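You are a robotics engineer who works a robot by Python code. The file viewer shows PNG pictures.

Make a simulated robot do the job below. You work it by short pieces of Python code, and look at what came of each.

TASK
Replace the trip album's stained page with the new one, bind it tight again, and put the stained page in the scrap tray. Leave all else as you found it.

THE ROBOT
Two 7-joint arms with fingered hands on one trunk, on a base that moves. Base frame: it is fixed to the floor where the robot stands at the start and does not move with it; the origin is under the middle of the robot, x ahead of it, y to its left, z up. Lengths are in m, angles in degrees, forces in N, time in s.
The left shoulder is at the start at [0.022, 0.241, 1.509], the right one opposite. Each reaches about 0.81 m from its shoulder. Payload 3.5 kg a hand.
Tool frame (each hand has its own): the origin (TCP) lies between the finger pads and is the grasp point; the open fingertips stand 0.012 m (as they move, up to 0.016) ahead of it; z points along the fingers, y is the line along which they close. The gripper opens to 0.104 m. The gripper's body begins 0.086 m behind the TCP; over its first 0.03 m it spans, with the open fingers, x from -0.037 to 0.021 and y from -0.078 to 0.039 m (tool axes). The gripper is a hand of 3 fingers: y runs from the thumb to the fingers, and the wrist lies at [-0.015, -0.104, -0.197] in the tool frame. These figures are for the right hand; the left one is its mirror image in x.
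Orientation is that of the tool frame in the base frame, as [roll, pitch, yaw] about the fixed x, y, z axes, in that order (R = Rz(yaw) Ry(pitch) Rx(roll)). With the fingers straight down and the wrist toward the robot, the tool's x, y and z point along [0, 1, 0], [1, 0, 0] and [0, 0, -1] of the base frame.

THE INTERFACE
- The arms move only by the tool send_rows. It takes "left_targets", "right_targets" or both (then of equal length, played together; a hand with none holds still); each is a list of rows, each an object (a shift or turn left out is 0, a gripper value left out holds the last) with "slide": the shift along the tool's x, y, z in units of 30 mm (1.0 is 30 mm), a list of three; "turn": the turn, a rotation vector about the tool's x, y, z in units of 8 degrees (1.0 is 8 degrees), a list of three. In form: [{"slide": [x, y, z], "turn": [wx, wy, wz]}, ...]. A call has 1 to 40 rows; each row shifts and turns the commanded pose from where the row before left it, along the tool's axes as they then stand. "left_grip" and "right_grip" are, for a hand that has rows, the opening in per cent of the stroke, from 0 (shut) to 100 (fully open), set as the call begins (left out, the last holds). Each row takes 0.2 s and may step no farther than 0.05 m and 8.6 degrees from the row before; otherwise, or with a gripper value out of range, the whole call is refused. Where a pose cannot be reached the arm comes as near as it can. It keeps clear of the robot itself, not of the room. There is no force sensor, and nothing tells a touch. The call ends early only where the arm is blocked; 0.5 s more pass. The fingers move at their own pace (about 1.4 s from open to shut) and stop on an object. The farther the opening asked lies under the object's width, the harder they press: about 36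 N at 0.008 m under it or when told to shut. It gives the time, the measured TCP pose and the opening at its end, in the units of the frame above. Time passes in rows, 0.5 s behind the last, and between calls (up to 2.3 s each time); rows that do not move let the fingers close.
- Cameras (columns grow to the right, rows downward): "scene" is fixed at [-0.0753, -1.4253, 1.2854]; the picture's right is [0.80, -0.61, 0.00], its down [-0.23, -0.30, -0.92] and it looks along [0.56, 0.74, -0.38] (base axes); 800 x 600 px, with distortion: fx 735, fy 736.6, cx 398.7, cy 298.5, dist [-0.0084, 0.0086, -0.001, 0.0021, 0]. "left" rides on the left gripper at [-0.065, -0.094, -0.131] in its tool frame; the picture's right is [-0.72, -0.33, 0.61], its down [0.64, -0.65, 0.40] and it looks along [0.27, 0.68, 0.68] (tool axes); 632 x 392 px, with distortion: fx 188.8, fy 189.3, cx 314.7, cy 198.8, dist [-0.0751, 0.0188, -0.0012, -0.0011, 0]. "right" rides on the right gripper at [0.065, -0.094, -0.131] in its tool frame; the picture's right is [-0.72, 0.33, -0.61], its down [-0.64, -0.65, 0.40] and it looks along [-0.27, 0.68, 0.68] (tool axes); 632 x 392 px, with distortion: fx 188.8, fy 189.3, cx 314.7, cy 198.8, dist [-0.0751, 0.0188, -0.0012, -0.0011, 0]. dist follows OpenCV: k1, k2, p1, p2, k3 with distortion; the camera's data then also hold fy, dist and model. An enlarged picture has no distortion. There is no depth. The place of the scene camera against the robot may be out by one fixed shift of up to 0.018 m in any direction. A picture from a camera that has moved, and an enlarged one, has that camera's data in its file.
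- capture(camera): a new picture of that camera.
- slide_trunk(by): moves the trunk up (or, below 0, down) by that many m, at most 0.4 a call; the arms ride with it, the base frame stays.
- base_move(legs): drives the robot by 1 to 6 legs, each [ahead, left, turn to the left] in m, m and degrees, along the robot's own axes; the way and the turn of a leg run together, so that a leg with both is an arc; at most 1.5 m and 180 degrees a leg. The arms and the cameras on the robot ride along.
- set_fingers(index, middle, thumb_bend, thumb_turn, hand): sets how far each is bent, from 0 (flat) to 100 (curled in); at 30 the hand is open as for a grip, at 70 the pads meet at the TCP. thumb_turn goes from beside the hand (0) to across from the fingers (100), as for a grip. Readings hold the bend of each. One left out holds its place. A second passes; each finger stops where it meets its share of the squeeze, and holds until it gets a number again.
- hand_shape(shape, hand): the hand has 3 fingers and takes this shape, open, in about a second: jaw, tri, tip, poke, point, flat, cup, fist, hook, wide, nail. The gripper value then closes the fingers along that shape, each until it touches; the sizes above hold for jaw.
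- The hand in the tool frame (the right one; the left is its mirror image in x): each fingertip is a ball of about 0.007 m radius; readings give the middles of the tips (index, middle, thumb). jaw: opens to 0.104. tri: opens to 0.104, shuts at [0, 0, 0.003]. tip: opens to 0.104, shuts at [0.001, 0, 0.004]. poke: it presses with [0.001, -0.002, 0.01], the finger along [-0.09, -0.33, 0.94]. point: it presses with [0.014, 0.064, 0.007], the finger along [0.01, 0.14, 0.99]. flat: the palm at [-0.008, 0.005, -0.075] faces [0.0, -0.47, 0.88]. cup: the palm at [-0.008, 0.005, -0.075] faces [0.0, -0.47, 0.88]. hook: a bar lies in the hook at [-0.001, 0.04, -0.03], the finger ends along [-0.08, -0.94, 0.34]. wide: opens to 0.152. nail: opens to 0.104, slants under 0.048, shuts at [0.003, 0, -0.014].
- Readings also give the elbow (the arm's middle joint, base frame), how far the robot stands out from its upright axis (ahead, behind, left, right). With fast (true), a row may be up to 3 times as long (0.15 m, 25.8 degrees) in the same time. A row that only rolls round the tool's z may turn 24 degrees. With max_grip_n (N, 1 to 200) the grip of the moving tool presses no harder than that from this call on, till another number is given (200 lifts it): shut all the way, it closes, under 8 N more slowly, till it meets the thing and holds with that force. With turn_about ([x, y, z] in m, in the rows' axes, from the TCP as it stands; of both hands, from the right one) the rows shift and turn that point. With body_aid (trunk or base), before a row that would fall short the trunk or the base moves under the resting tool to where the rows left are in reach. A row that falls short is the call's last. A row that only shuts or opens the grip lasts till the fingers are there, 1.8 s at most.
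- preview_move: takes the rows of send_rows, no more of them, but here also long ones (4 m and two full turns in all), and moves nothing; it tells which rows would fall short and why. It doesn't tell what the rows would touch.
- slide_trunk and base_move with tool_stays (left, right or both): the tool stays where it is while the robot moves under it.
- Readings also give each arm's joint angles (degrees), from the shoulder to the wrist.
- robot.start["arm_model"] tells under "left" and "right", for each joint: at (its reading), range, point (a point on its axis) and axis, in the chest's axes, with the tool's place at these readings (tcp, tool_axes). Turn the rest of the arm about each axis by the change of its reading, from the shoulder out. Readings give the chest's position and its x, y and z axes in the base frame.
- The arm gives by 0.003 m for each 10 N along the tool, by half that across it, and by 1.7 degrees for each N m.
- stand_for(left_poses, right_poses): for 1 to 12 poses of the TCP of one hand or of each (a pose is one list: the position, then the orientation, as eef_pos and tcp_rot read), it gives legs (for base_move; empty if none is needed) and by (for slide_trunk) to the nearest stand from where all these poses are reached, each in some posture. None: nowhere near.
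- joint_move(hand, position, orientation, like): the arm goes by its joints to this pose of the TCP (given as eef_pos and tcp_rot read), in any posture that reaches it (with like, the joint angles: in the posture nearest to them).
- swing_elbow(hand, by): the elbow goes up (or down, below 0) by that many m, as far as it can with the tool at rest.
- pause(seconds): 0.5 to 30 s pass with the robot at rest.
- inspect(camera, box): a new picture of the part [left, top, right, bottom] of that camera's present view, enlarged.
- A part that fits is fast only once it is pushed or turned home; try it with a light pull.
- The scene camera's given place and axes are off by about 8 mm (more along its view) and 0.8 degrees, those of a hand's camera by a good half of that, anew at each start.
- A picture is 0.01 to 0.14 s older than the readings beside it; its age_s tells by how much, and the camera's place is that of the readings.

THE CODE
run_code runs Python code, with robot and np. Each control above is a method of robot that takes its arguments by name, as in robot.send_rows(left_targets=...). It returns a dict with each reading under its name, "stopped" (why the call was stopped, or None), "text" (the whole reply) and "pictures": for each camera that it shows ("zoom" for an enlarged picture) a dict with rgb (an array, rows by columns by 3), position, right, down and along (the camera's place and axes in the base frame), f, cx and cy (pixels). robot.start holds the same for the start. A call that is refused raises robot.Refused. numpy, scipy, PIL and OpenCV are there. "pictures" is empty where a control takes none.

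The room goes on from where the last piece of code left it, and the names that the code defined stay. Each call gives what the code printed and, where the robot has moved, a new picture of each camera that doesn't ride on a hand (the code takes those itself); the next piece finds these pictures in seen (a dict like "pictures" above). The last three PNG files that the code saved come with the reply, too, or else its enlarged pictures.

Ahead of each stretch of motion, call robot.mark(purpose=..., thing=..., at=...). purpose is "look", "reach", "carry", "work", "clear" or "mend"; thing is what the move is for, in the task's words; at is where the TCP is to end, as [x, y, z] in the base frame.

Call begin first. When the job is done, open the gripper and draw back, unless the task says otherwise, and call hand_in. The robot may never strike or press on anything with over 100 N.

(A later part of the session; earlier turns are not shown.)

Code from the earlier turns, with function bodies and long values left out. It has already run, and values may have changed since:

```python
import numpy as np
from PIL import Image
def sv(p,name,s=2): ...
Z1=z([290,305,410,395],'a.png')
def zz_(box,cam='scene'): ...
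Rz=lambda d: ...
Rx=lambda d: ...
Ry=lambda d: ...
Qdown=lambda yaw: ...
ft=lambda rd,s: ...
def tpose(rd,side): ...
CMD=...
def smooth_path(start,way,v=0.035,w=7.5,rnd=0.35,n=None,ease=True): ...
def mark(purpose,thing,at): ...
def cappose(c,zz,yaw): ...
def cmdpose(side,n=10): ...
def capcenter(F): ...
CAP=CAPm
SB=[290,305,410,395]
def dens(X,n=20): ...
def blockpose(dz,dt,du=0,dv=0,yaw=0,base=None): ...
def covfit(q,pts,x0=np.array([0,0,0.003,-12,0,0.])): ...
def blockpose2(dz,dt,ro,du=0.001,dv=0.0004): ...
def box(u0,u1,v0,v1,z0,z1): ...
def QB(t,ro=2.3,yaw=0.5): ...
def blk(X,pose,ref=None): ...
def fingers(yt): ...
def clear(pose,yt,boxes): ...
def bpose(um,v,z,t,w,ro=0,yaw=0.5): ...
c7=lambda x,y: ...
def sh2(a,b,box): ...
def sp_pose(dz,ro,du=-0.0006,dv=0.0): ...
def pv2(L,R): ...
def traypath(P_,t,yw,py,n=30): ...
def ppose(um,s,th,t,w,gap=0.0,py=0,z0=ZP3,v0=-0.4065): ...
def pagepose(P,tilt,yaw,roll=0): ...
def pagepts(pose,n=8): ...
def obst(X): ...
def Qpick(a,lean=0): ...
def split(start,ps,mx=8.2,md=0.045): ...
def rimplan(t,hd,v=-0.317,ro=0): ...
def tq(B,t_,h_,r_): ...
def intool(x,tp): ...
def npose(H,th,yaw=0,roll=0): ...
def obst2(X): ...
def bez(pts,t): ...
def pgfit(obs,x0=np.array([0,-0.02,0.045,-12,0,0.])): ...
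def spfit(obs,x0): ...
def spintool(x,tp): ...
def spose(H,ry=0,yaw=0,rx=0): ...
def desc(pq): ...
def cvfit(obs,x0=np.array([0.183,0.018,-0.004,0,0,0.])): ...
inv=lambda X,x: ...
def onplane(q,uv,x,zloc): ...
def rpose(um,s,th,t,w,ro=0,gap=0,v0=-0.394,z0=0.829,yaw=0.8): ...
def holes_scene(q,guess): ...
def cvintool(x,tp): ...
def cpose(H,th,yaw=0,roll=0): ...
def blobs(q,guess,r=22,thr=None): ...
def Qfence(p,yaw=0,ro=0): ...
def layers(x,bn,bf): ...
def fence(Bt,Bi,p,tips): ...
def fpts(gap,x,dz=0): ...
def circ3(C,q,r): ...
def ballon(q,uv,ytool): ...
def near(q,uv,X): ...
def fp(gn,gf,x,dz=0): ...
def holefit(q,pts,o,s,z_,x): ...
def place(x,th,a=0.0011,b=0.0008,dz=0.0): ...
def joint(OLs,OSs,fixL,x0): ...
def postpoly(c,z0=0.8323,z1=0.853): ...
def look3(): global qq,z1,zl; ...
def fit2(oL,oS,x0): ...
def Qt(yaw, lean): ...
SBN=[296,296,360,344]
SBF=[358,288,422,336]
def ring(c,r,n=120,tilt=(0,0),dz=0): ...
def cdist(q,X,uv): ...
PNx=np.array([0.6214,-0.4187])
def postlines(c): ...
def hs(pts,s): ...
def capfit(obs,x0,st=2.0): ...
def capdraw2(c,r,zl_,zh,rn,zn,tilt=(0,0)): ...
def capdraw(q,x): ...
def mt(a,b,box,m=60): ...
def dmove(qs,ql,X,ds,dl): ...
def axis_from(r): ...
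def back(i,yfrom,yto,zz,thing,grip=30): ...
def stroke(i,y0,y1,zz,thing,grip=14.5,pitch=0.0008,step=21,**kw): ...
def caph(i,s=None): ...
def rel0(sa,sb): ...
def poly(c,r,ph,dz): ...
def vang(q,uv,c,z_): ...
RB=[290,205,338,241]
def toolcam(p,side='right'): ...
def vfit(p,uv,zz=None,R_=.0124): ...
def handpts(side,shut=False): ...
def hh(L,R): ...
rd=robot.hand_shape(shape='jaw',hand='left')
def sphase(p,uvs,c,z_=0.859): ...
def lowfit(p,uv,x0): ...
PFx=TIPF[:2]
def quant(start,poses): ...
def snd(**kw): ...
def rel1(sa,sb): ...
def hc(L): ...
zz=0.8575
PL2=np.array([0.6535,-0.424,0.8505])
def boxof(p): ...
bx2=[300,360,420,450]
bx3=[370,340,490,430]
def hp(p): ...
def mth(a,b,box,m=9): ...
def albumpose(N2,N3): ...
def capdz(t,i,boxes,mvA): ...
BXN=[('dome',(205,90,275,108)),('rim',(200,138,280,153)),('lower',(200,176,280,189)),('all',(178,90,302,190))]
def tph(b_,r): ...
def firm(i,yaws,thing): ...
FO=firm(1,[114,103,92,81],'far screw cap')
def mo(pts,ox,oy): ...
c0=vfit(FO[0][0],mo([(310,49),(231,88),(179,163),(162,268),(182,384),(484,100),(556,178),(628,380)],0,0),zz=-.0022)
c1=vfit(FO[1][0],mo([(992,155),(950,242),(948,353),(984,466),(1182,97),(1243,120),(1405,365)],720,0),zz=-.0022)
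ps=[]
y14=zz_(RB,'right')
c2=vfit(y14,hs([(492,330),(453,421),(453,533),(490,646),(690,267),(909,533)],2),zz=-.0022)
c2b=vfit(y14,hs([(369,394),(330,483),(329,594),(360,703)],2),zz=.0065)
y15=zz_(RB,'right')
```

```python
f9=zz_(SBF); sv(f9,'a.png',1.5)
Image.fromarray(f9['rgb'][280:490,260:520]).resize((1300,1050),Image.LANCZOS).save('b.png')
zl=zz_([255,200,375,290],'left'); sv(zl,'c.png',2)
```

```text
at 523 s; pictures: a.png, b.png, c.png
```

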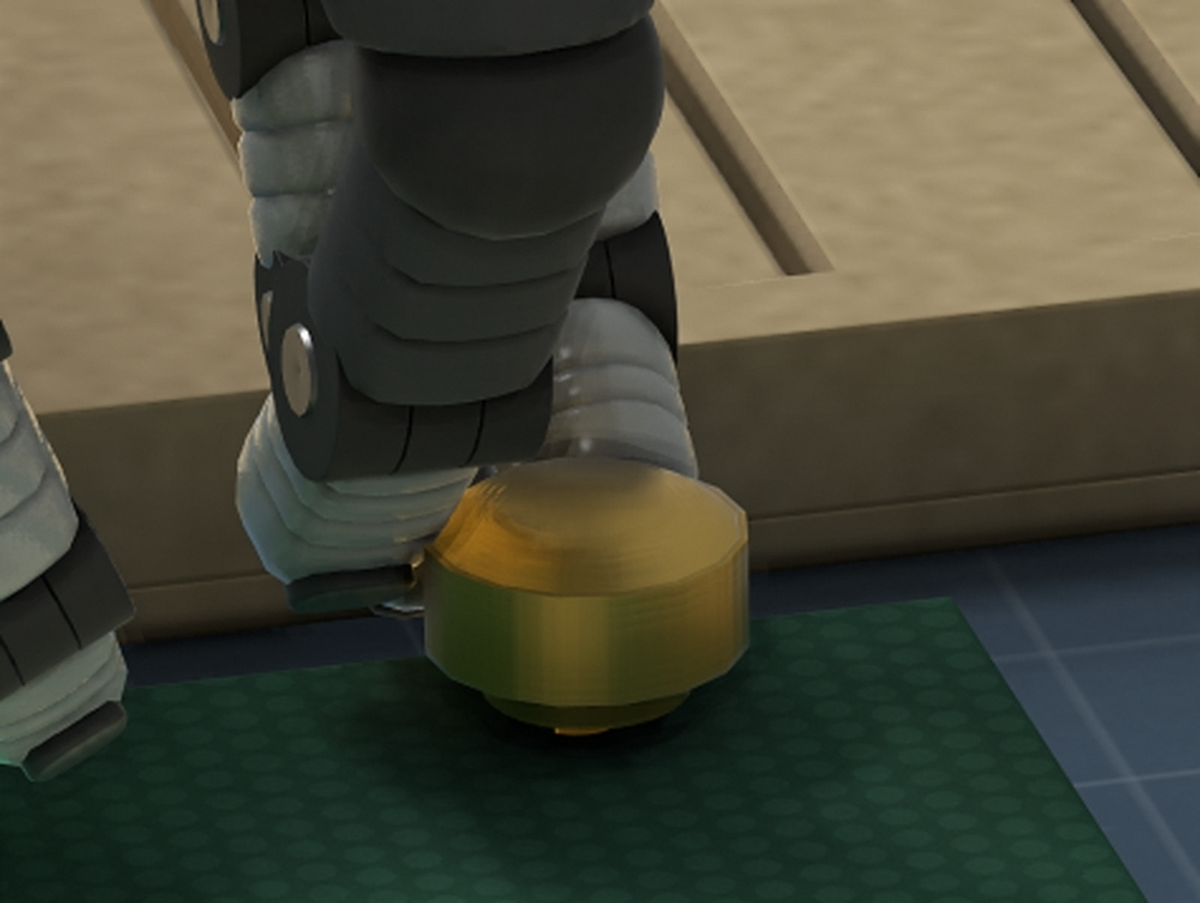

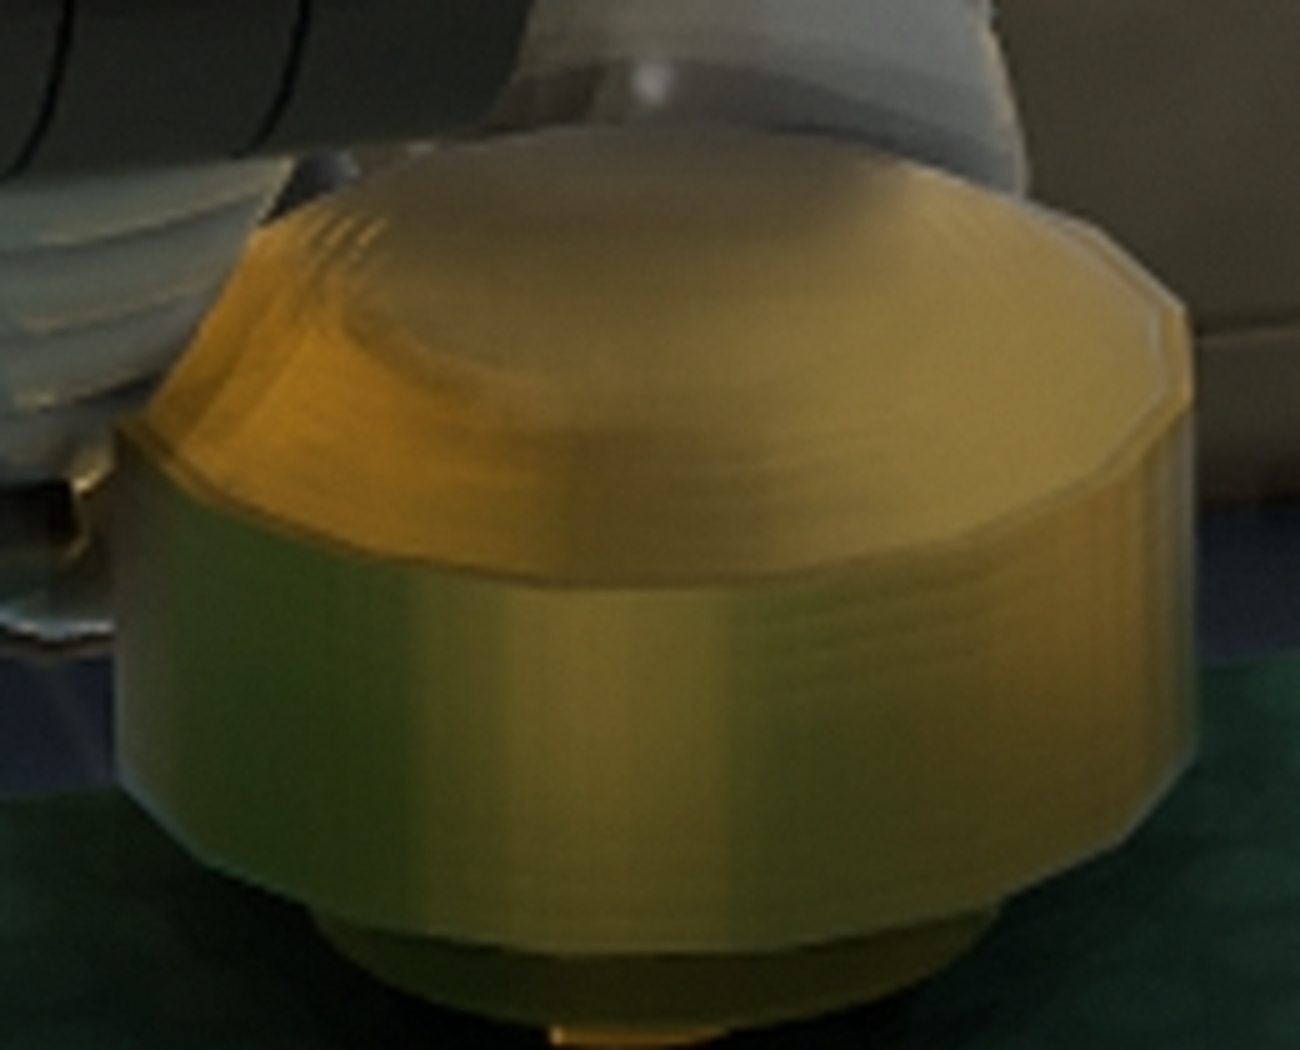

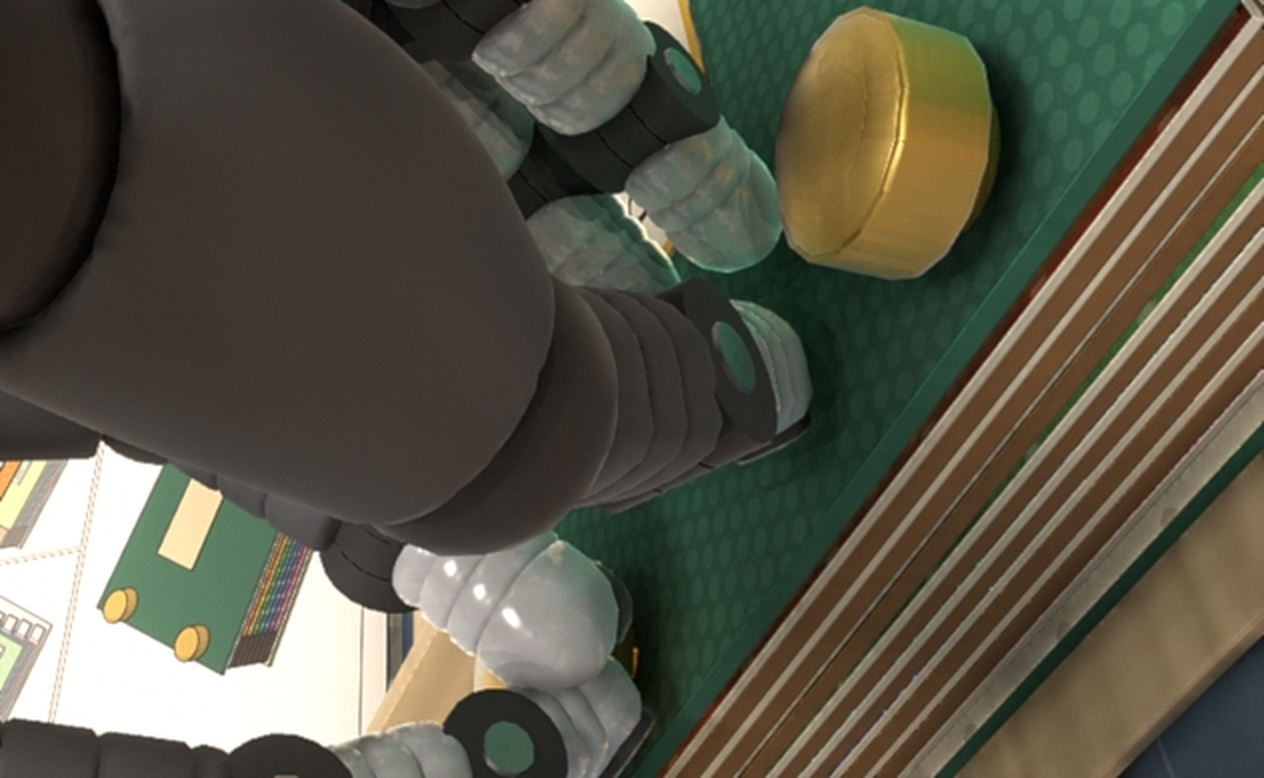

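```python
print(sphase(f9,hs([(118,775),(205,865),(555,955),(765,950),(1120,845),(1193,755)],5)+[260,280],PFx,z_=0.8503))
print(sphase(f9,hs([(192,497),(350,555),(555,588),(768,585),(965,545),(1115,480),(1193,395),(1186,305),(1095,228)],5)+[260,280],PFx))
P0,Q0=CMD['right']
way=[(P0+[-.005,.006,.001],Q0),(P0+[-.007,.009,.008],Q0),(P0+[-.006,.008,.022],Q0),(P0+[-.003,.002,.034],Q0)]
print([round(hh(tpose(rd,'left'),w_)) for w_ in way])
mark('clear','far screw cap',way[-1][0]); snd(R=way)
print(ft(rd,'right').ravel())
f10=zz_(SBF); Image.fromarray(f10['rgb'][280:490,260:520]).resize((1300,1050),Image.LANCZOS).save('b.png')
t10=zz_(SB); N2=zz_(bx2); N3=zz_(bx3); mvA=albumpose(N2,N3)
capdz(t10,0,BXN,mvA)
BXF=[('dome',(622,44,695,62)),('rim',(618,88,700,104)),('lower',(618,124,700,140)),('all',(597,44,718,140))]
capdz(t10,1,BXF,mvA)
im=np.concatenate([np.concatenate([q_['rgb'][80:210,170:310],q_['rgb'][35:165,590:730]],1) for q_ in (Z1,t10)],0)
Image.fromarray(im).resize((1260,1170),Image.LANCZOS).save('a.png')
```

```text
(np.float64(-1.3), array([ 0.7121, -0.4196]), array([ 177.3, -158.1, -113.8,  -91.9,  -46.1,  -22.6]))
(np.float64(-1.2), array([ 0.7123, -0.4188]), array([-159.2, -136.8, -113.5,  -91.4,  -68.7,  -46.3,  -23.5,   -0.5,   21.7]))
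[19, 19, 21, 28]
right t 524.2 at [ 0.7087 -0.418   0.8902] err mm [-1.1 -1.4 -1.3] deg [ 0.  -0.3 -0.2] w 0.0112 q [49.7, 57.2, -84.2, 112.9, 65.6, -35.4, -16.4]
[ 0.0063  0.0117  0.0049 -0.0114  0.0118  0.0038 -0.0002 -0.0131  0.0015]
21 du dv mm [ 0.29 -0.35] yaw -0.21 rms 1.77 [-0.01 -0.05  0.08 -0.05  0.08]
cap 0 album alone would shift it by [2.75 0.07]
   dome [3.01 0.27 0.97] higher by mm -0.04
   rim [ 0.38 -1.    0.8 ] higher by mm 0.25
   lower [2.88 0.11 0.93] higher by mm -0.01
   all [2.79 0.04 0.76] higher by mm 0.01
cap 1 album alone would shift it by [3.06 0.68]
   dome [3.13 0.86 0.99] higher by mm -0.04
   rim [ 2.95 -0.12  0.91] higher by mm 0.19
   lower [3.   0.95 0.97] higher by mm -0.06
   all [3.3  0.71 0.87] higher by mm -0.01
at 524 s; pictures: scene, b.png, a.png
```

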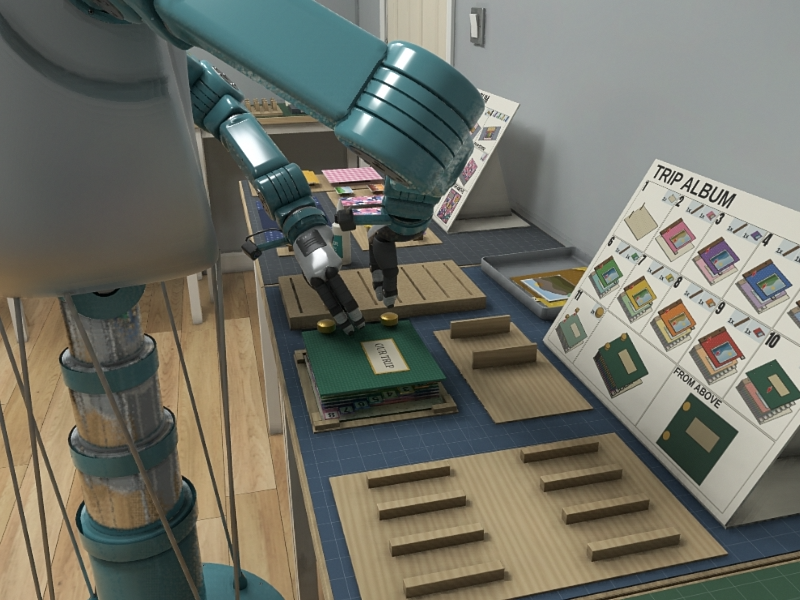

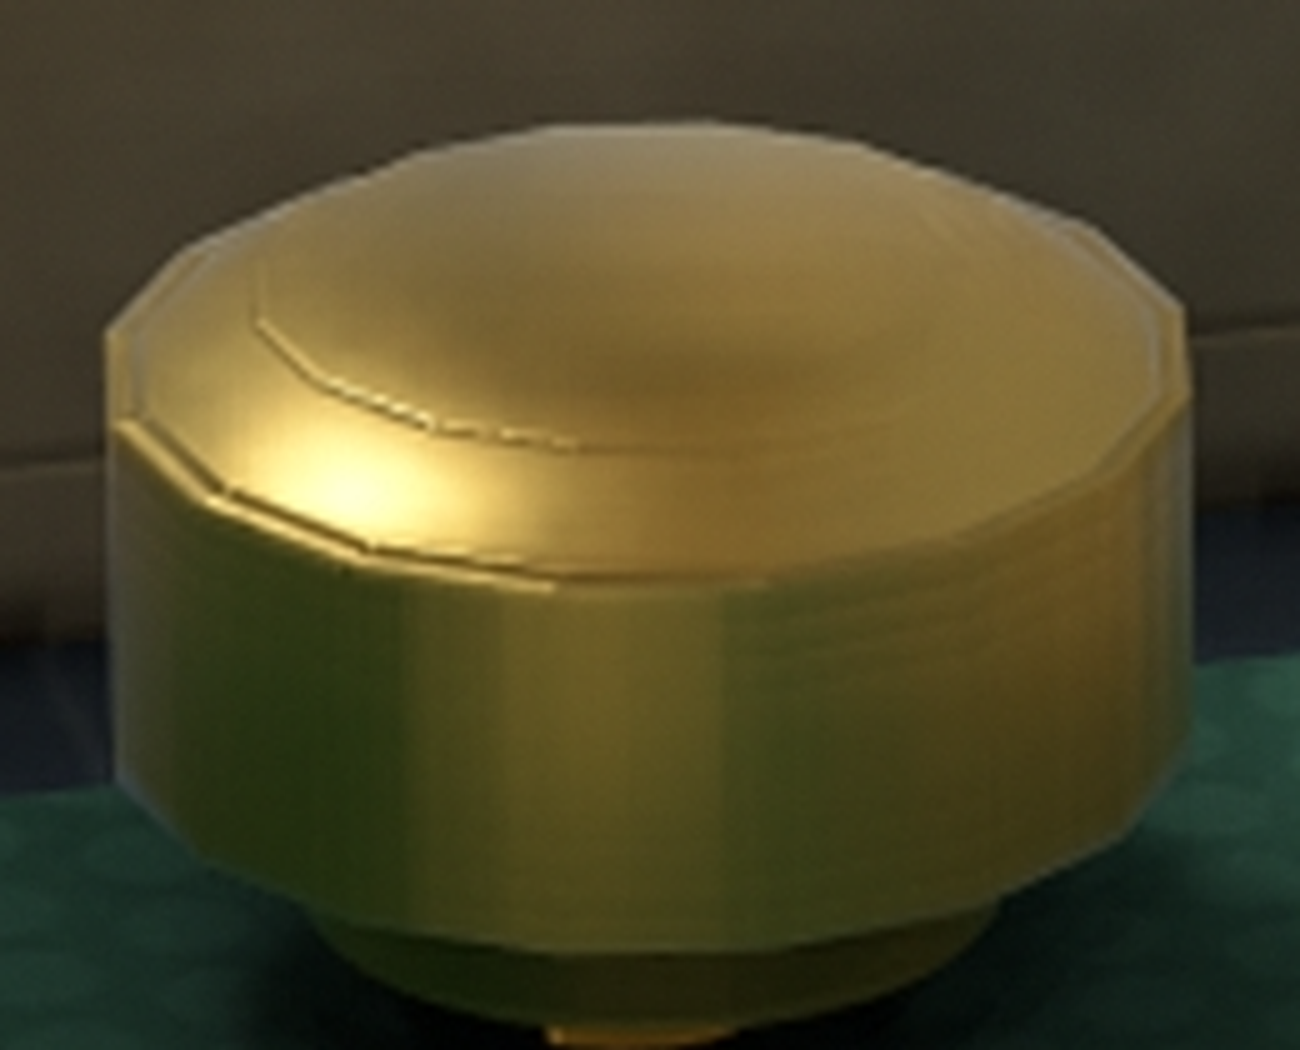

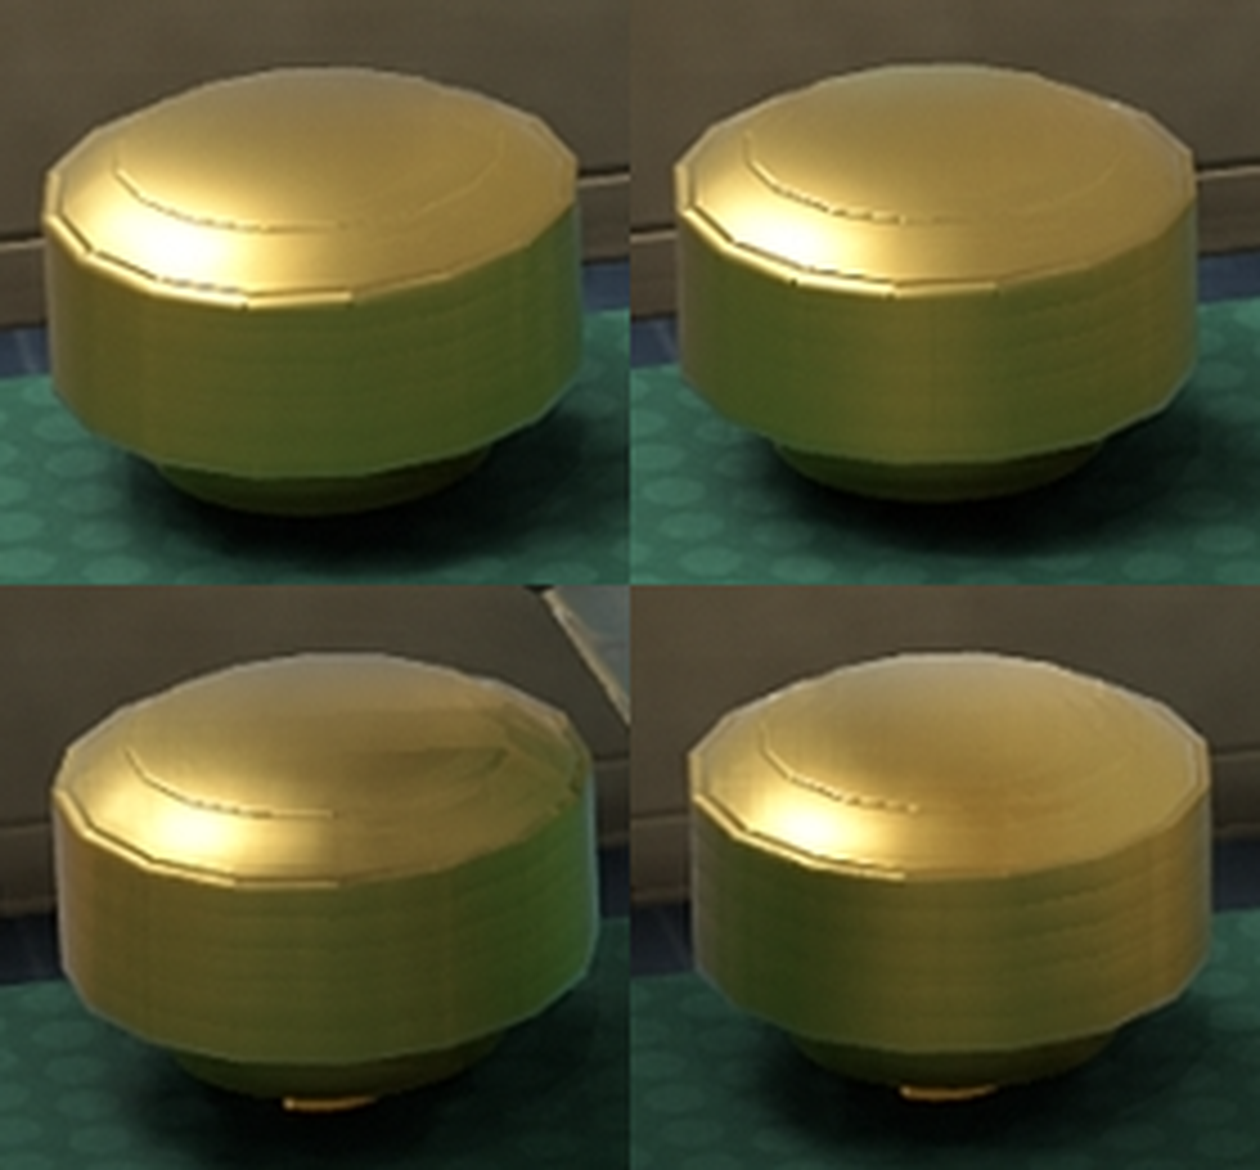

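```python
s8=zz_(SBN); Image.fromarray(s8['rgb'][275:480,245:505]).resize((1300,1025),Image.LANCZOS).save('a.png')
CMD['right']=cmdpose('right'); cl_=cmdpose('left'); print(CMD['right'][0],cl_[0],CMD['left'][0]); CMD['left']=cl_
CAP[0]=np.array([0.6222,-0.4172]); OFF=np.array([-0.0001,0.0008,0.])
CAPPTS=np.concatenate([ring(np.array([u_,-0.4175,z_]),r_,40) for u_ in (.6218,.7118) for z_,r_ in ((.8503,.0125),(.855,.0125),(.859,.0125),(.861,.008),(.862,.003))])
QL3=Ry(21)@Rx(-18)@Qdown(-90); PL3=np.array([0.679,-0.424,0.8515])
print([round(hh((PL3+[0,0,.005],QL3),cappose(CAP[0],.857,y))) for y in (120,112,100,90,80,70)],hc((PL3+[0,0,.005],QL3)))
wayL=[(PL2+[.002,.012,.036],Rz(5)@Ry(-21)@Rx(-17)@Qdown(-90)),((0.675,-0.335,0.905),Ry(2)@Rx(-24)@Qdown(-90)),(PL3+[.002,.014,.038],QL3),(PL3+[0,0,.011],QL3)]
pl=split(CMD['left'],smooth_path(CMD['left'],wayL,v=0.02,w=6))+[(PL3+[0,0,.005],QL3),(PL3,QL3)]
g3=cappose(CAP[0],0.8575,112)
wayR=[((0.672,-0.445,0.894),Qdown(96)),(g3[0]+[.002,-.004,.032],Qdown(108)),(g3[0]+[0,0,.011],g3[1])]
pr=[CMD['right']]*3+split(CMD['right'],smooth_path(CMD['right'],wayR,v=0.02,w=7))+[(g3[0]+[0,0,.003],g3[1]),g3]
n_=max(len(pl),len(pr)); print(len(pl),len(pr),[round(hh(pl[min(k,len(pl)-1)],pr[min(k,len(pr)-1)])) for k in range(n_)],[round(hc(q_)) for q_ in pl]); print(pv2(pl,pr))
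```

```text
[ 0.7098 -0.4166  0.8913] [ 0.6525 -0.4243  0.8503] [ 0.6534 -0.424   0.8499]
[8, 14, 23, 19, 11, 4] 1.5700591933198336
15 13 [27, 22, 14, 1, 0, 1, 1, 2, 16, 16, 13, 12, 13, 14, 14] [1, 11, 20, 31, 43, 53, 54, 46, 32, 21, 10, 4, 3, 2, 1]
every row is in reach
at 524 s; pictures: scene, a.png
```

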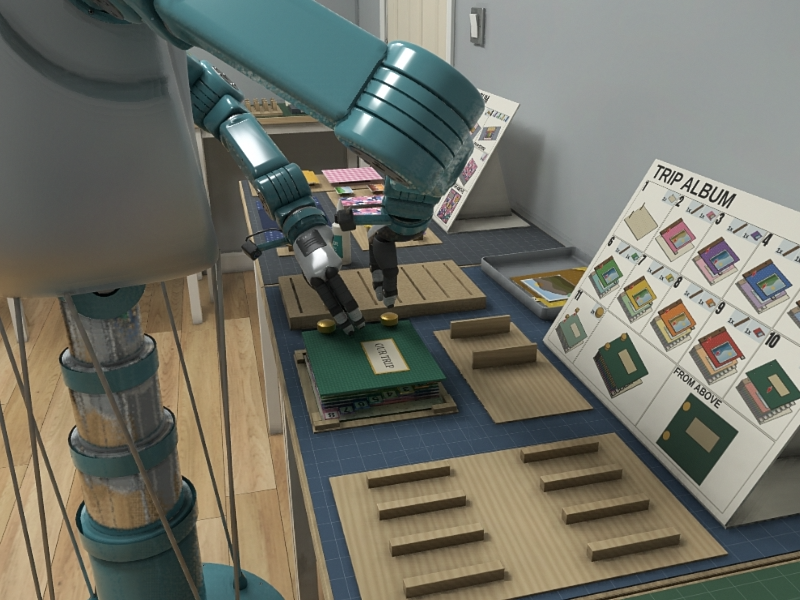

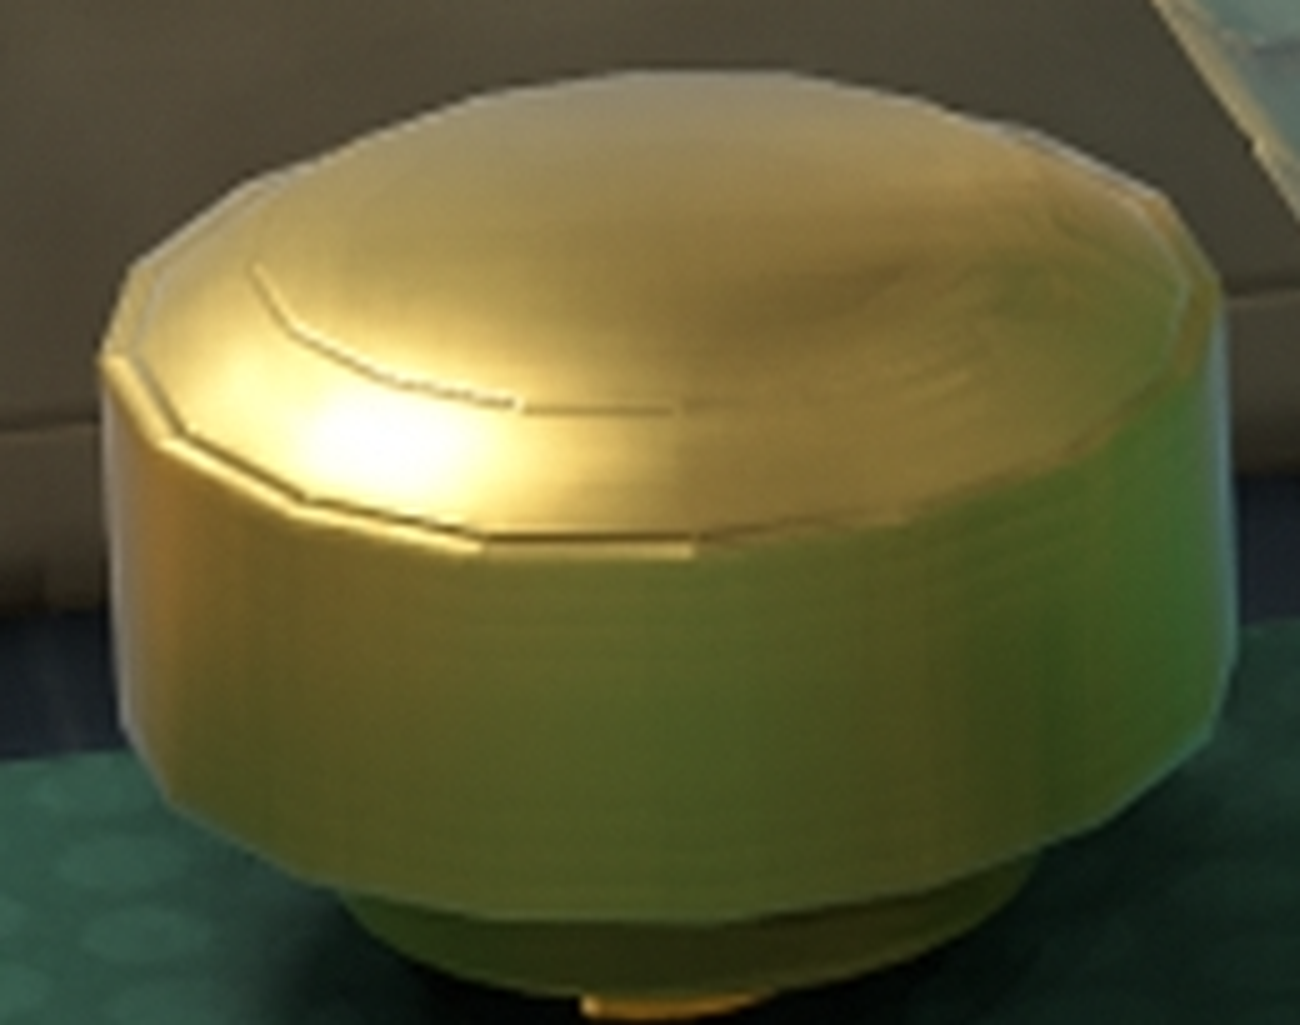

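```python
print(sphase(s8,hs([(101,360),(160,447),(293,516),(482,557),(696,558),(906,524),(1222,285),(1162,198),(132,269),(246,183)],5)+[245,275],PNx))
best=None
for vb,vr,dly in ((-.33,-.47,1),(-.33,-.49,1),(-.32,-.48,2),(-.32,-.50,1),(-.31,-.49,2),(-.33,-.50,0),(-.34,-.51,0)):
    wayL=[(PL2+[0,.014,.034],Rz(5)@Ry(-23)@Rx(-17)@Qdown(-90)),((0.668,vb,0.90),Ry(-8)@Rx(-24)@Qdown(-90)),((0.69,vb-.02,0.90),Ry(13)@Rx(-24)@Qdown(-90)),(PL3+[.003,.014,.036],QL3),(PL3+[0,0,.011],QL3)]
    pl=split(CMD['left'],smooth_path(CMD['left'],wayL,v=0.025,w=7))+[(PL3+[0,0,.005],QL3),(PL3,QL3)]
    wayR=[((0.70,vr+.015,0.894),Qdown(91)),((0.635,vr,0.894),Qdown(98)),(g3[0]+[-.002,-.006,.032],Qdown(106)),(g3[0]+[0,0,.011],g3[1])]
    pr=[CMD['right']]*dly+split(CMD['right'],smooth_path(CMD['right'],wayR,v=0.026,w=7))+[(g3[0]+[0,0,.003],g3[1]),g3]
    n_=max(len(pl),len(pr)); cl=[round(hh(pl[min(k,len(pl)-1)],pr[min(k,len(pr)-1)])) for k in range(n_)]; print(vb,vr,dly,len(pl),len(pr),cl)
    if best is None or min(cl[:-4])>best[0]+1: best=(min(cl[:-4]),pl,pr,vb,vr,dly)
_,pl,pr=best[:3]; print(best[3:],pv2(pl,pr))
```

```text
(np.float64(-5.6), array([ 0.6223, -0.4186]), array([ 174.1, -163. , -139.9, -117.2,  -95.4,  -73.3,   -6. ,   17. ,  151.8,  128.7]))
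-0.33 -0.47 1 15 12 [27, 17, 6, 1, 24, 36, 25, 33, 32, 21, 12, 11, 13, 14, 14]
-0.33 -0.49 1 15 13 [27, 18, 9, 10, 42, 55, 46, 34, 37, 28, 15, 13, 13, 14, 14]
-0.32 -0.48 2 16 14 [27, 21, 13, 5, 26, 49, 55, 46, 36, 36, 28, 15, 13, 13, 14, 14]
-0.32 -0.5 1 16 14 [27, 18, 11, 10, 49, 70, 73, 56, 40, 37, 28, 15, 13, 13, 14, 14]
-0.31 -0.49 2 17 14 [27, 21, 14, 7, 31, 62, 75, 65, 46, 41, 34, 21, 12, 11, 13, 14, 14]
-0.33 -0.5 0 15 13 [25, 15, 6, 26, 53, 64, 48, 35, 37, 28, 15, 13, 13, 14, 14]
-0.34 -0.51 0 15 14 [25, 16, 9, 25, 54, 65, 56, 39, 36, 31, 23, 16, 14, 14, 14]
(-0.33, -0.49, 1) every row is in reach
at 524 s; pictures: scene
```

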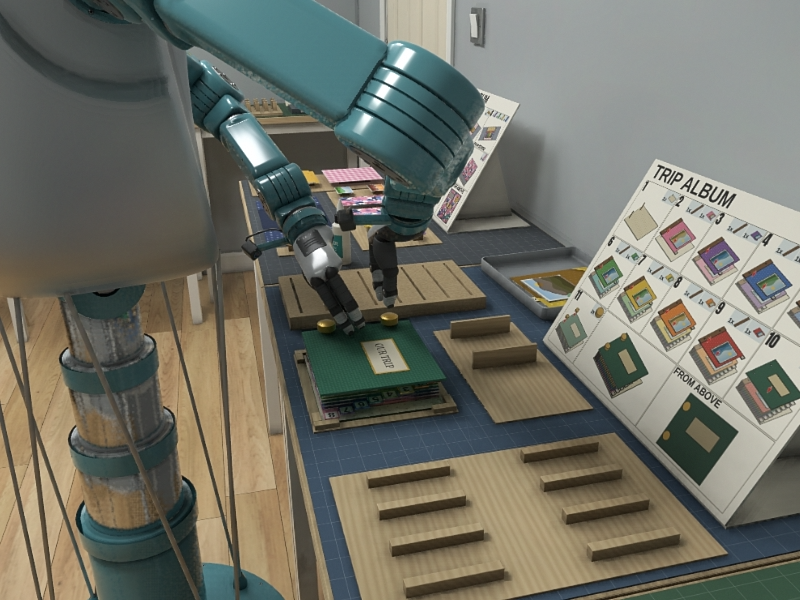

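```python
vb,vr=-.33,-.495; g3=cappose(CAP[0],0.8575,108)
wayL=[(PL2+[-.002,.014,.034],Rz(5)@Ry(-24)@Rx(-17)@Qdown(-90)),((0.662,vb,0.90),Ry(-10)@Rx(-24)@Qdown(-90)),((0.69,vb-.02,0.90),Ry(13)@Rx(-24)@Qdown(-90)),(PL3+[.003,.014,.036],QL3),(PL3+[0,0,.011],QL3)]
pl=split(CMD['left'],smooth_path(CMD['left'],wayL,v=0.025,w=7))+[(PL3+[0,0,.005],QL3),(PL3,QL3)]
wayR=[((0.718,vr+.018,0.894),Qdown(91)),((0.635,vr,0.894),Qdown(98)),(g3[0]+[-.002,-.006,.032],Qdown(104)),(g3[0]+[0,0,.011],g3[1])]
pr=split(CMD['right'],smooth_path(CMD['right'],wayR,v=0.026,w=7))+[(g3[0]+[0,0,.003],g3[1]),g3]
n_=max(len(pl),len(pr)); cl=[round(hh(pl[min(k,len(pl)-1)],pr[min(k,len(pr)-1)])) for k in range(n_)]; print(len(pl),len(pr),cl); t_=pv2(pl,pr); print(t_)
if min(cl)>=12 and t_.startswith('every'):
    mark('reach','near screw cap',g3[0]); snd(L=pl,R=pr,rg=31)
    Pm,Qm=tpose(rd,'left'); print((ft(rd,'left')@Qm.T+Pm).round(4).ravel())
    n0=zz_(RB,'right'); sv(n0,'b.png',2); za=zz_([280,260,480,410]); sv(za,'a.png',1.5)
```

```text
16 13 [29, 26, 22, 18, 43, 58, 49, 29, 35, 32, 22, 14, 14, 16, 18, 18]
every row is in reach
left t 528.7 at [ 0.6786 -0.4229  0.8563] err mm [-0.3  1.2  4.8] deg [-0.4  0.1 -0.2] w 0.0056 q [64.6, -21.5, -144.5, 23.6, 12.5, 59.8, 83.2]
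right t 528.7 at [ 0.6215 -0.4191  0.8578] err mm [-1.  -1.3  0.3] deg [-0.2  0.  -0.1] w 0.034 q [47.3, 54.6, -91.9, 116.0, 66.4, -35.0, -31.5]
[ 0.6727 -0.4322  0.8568  0.6892 -0.432   0.8519  0.6764 -0.4155  0.8533]
at 529 s; pictures: scene, b.png, a.png
```

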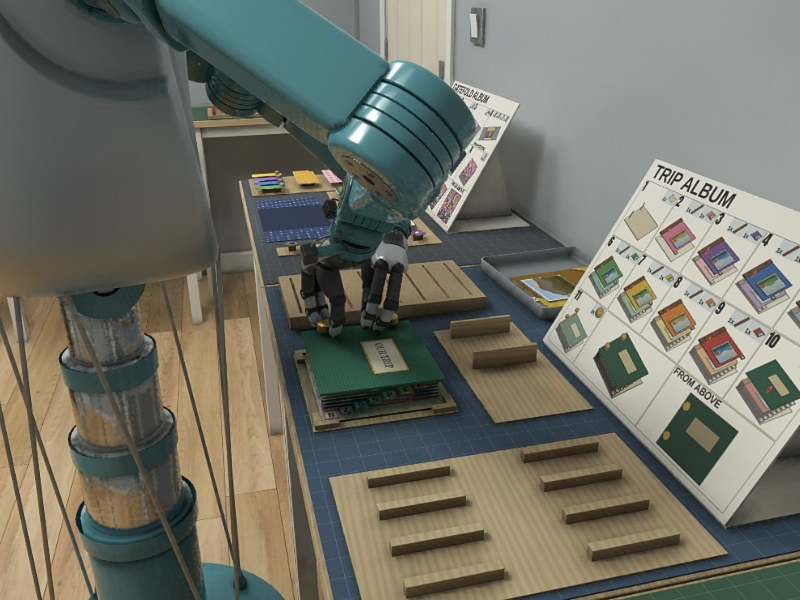

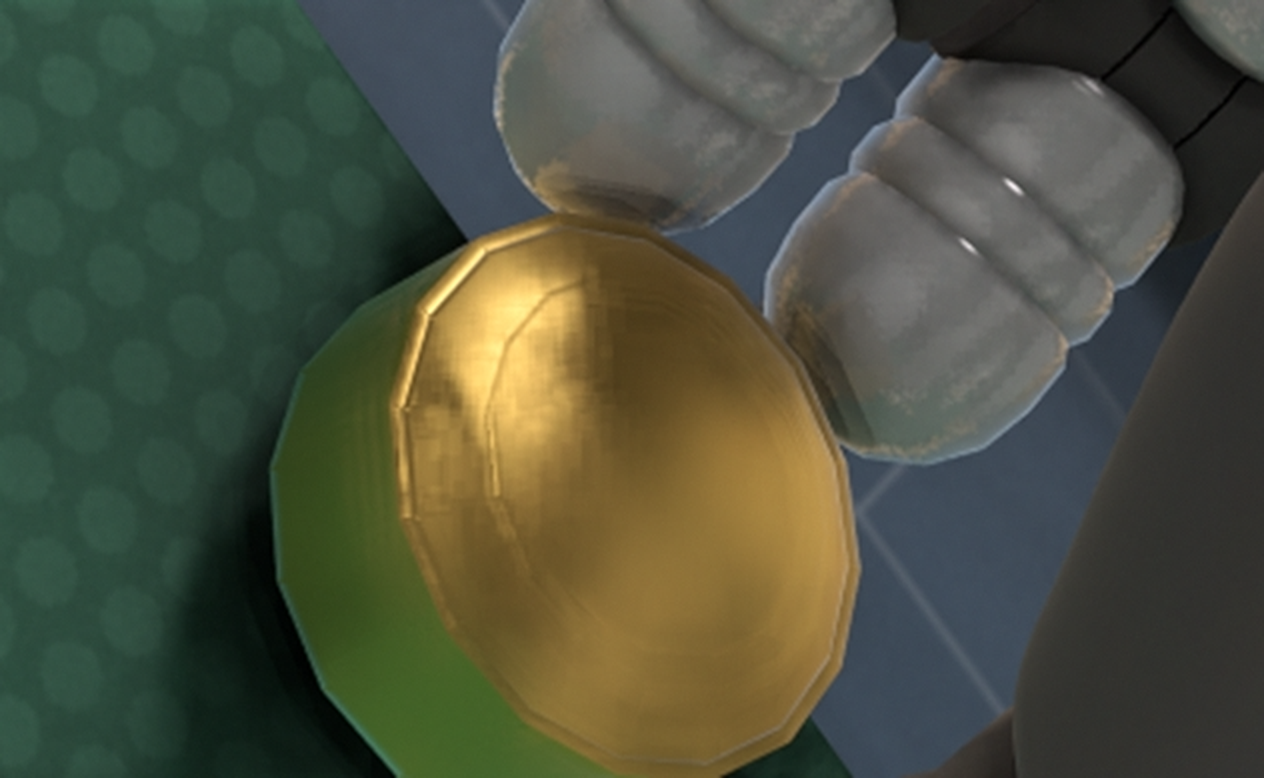

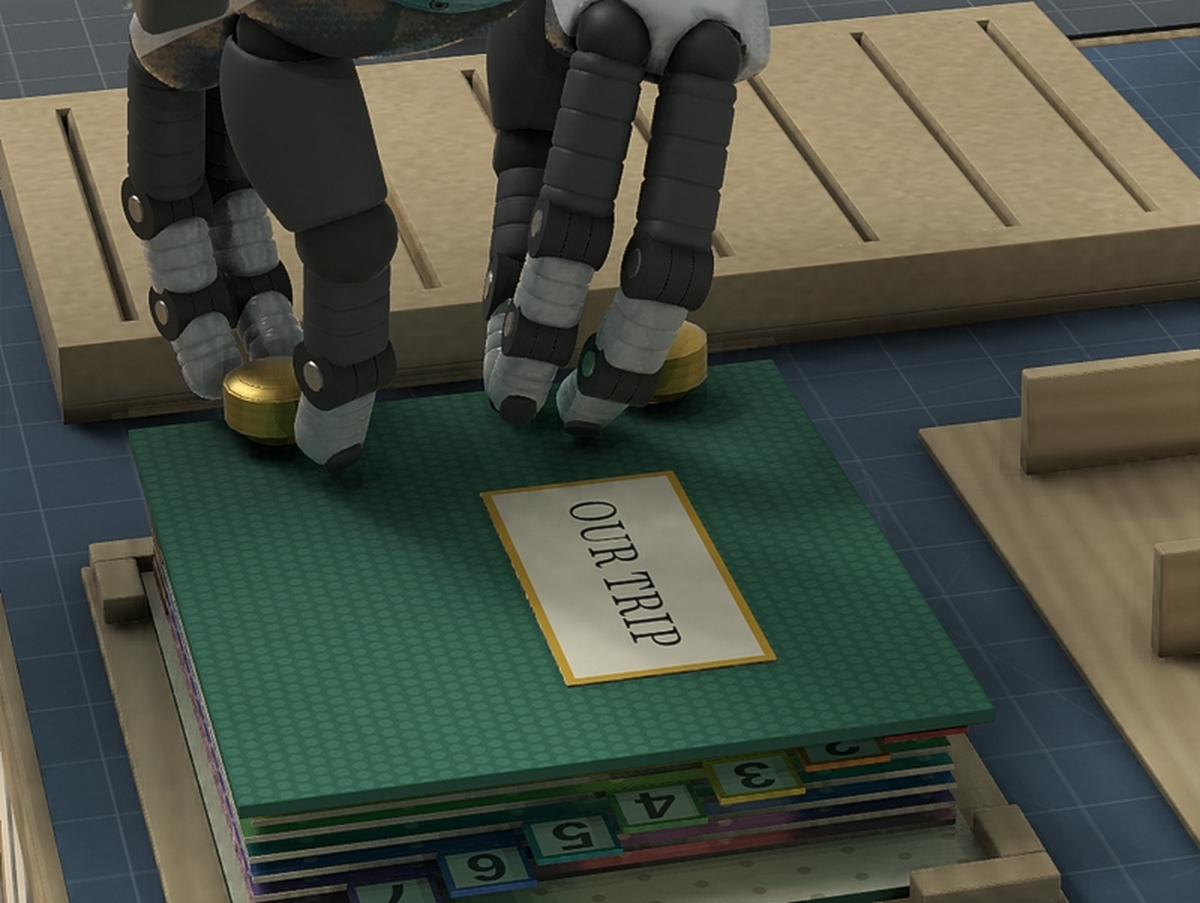

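```python
d0=vfit(n0,hs([(557,212),(471,240),(416,309),(391,408),(400,520),(447,630),(646,226),(732,280),(798,358),(845,458),(861,570),(843,671),(789,742)],2)); d0b=vfit(n0,hs([(303,371),(270,467),(277,579),(324,691)],2),zz=d0[2]+.0087); print(tph(d0,rd),tph(d0b,rd))
P0,Q0=CMD['right']; OFF=np.array([0.0003,0.0008,0.]); CAP[0]=(P0+Q0@OFF)[:2]; zz=0.8575
FO=firm(0,[108,98,88],'near screw cap')
ims=[q_ for q_,_ in FO]; ims+= [ims[-1]]*(4-len(ims))
Image.fromarray(np.concatenate([np.concatenate([q_['rgb'][90:370,120:480] for q_ in ims[k:k+2]],1) for k in (0,2)],0)).resize((1440,1120),Image.LANCZOS).save('a.png')
```

```text
cap in tool mm [ 0.57  1.22 -1.84] phase 0.5 rms 1.08
cap in tool mm [0.57 1.05 6.8 ] phase 1.5 rms 0.56
(np.float64(107.9), np.float64(-5.1)) (np.float64(107.9), np.float64(-6.1))
right t 530.3 at [ 0.6219 -0.4193  0.8576] err mm [-0.6 -1.4  0.1] deg [-0.2  0.   0. ] w 0.0175 q [47.3, 54.6, -91.9, 115.9, 66.6, -35.0, -31.8]
right t 531.4 at [ 0.6209 -0.4191  0.8576] err mm [-1.5 -1.2  0.1] deg [-0.2  0.1  0.1] w 0.0152 q [41.6, 56.0, -87.7, 118.9, 52.9, -34.3, -14.8]
    [ 0.0044  0.0172  0.0045 -0.0124  0.0132  0.0033 -0.0046 -0.0152  0.002 ]
right t 532.3 at [ 0.6252 -0.4185  0.8578] err mm [ 3.  -0.6  0.3] deg [-0.  -0.4 -0.4] w 0.0148 q [33.5, 56.7, -81.1, 121.7, 37.9, -36.2, 2.2]
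    [ 0.0126  0.015   0.0036 -0.0117  0.0108  0.0021 -0.0029 -0.0134  0.0009]
at 532 s; pictures: scene, a.png
```

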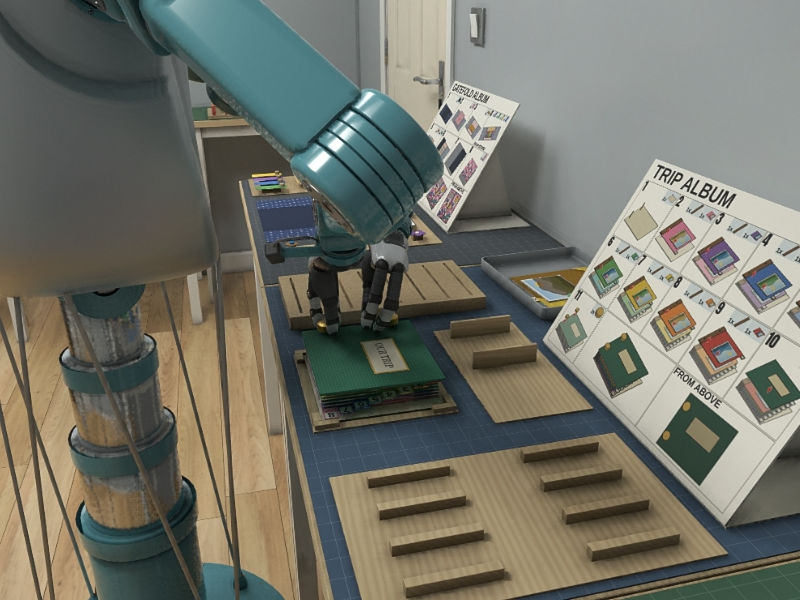

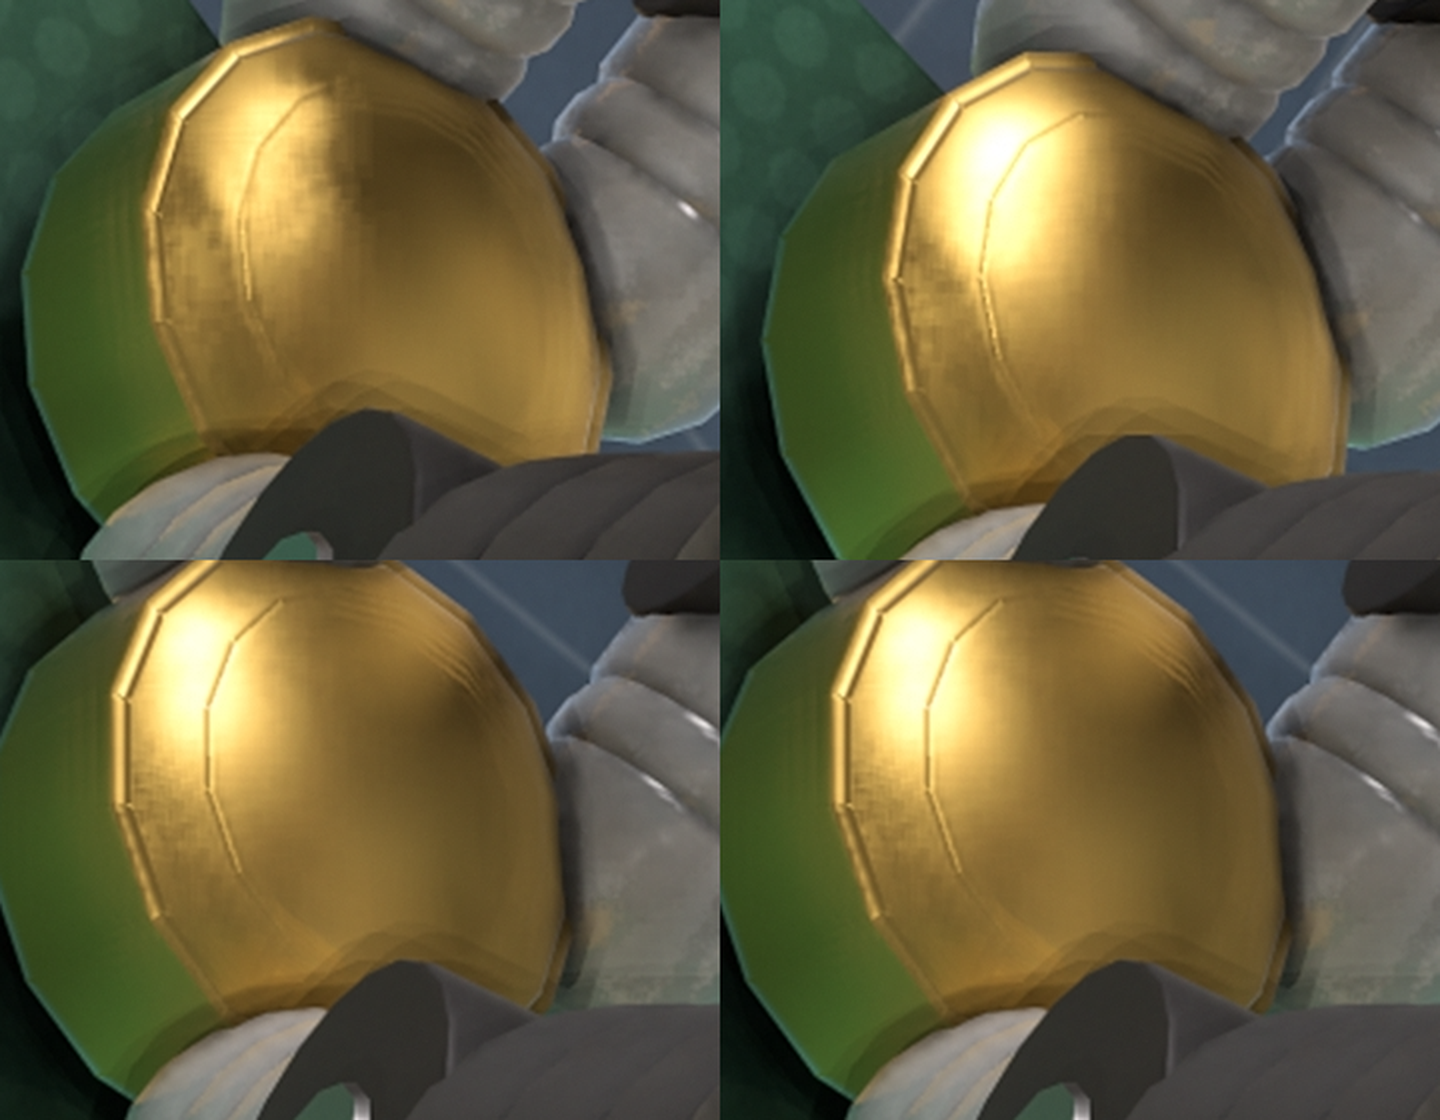

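```python
e0=vfit(FO[0][0],mo([(54,178),(21,274),(29,387),(77,494)],0,0),zz=.0068); e0t=vfit(FO[0][0],mo([(315,17),(225,47),(170,115),(146,213),(155,324),(610,370)],0,0),zz=-.0019)
e1=vfit(FO[1][0],mo([(833,158),(782,236),(761,340),(778,457)],720,0),zz=.0068); e1t=vfit(FO[1][0],mo([(1028,53),(950,95),(900,174),(886,281),(907,394),(1351,390)],720,0),zz=-.0019)
e2t=vfit(FO[2][0],mo([(150,606),(112,692),(115,805),(153,921),(390,563),(470,614),(530,700),(570,935)],0,560),zz=-.0019)
print(tph(e0,FO[0][1]),tph(e0t,FO[0][1]),tph(e1,FO[1][1]),tph(e1t,FO[1][1]),tph(e2t,FO[2][1]))
sv(FO[2][0],'b.png',2); zs=zz_(SBN); sv(zs,'a.png',1.5)
```

```text
cap in tool mm [1.23 1.44 6.82] phase 1.0 rms 0.63
cap in tool mm [ 0.97  1.89 -1.54] phase 0.1 rms 1.36
cap in tool mm [-0.23  0.57  6.65] phase -5.3 rms 0.84
cap in tool mm [-0.45  0.68 -1.92] phase -5.1 rms 1.43
cap in tool mm [ 3.29  2.53 -1.48] phase 6.7 rms 2.99
(np.float64(108.0), np.float64(-5.4)) (np.float64(108.0), np.float64(-4.5)) (np.float64(98.1), np.float64(-9.1)) (np.float64(98.1), np.float64(-9.3)) (np.float64(87.6), np.float64(-9.0))
at 532 s; pictures: b.png, a.png
```

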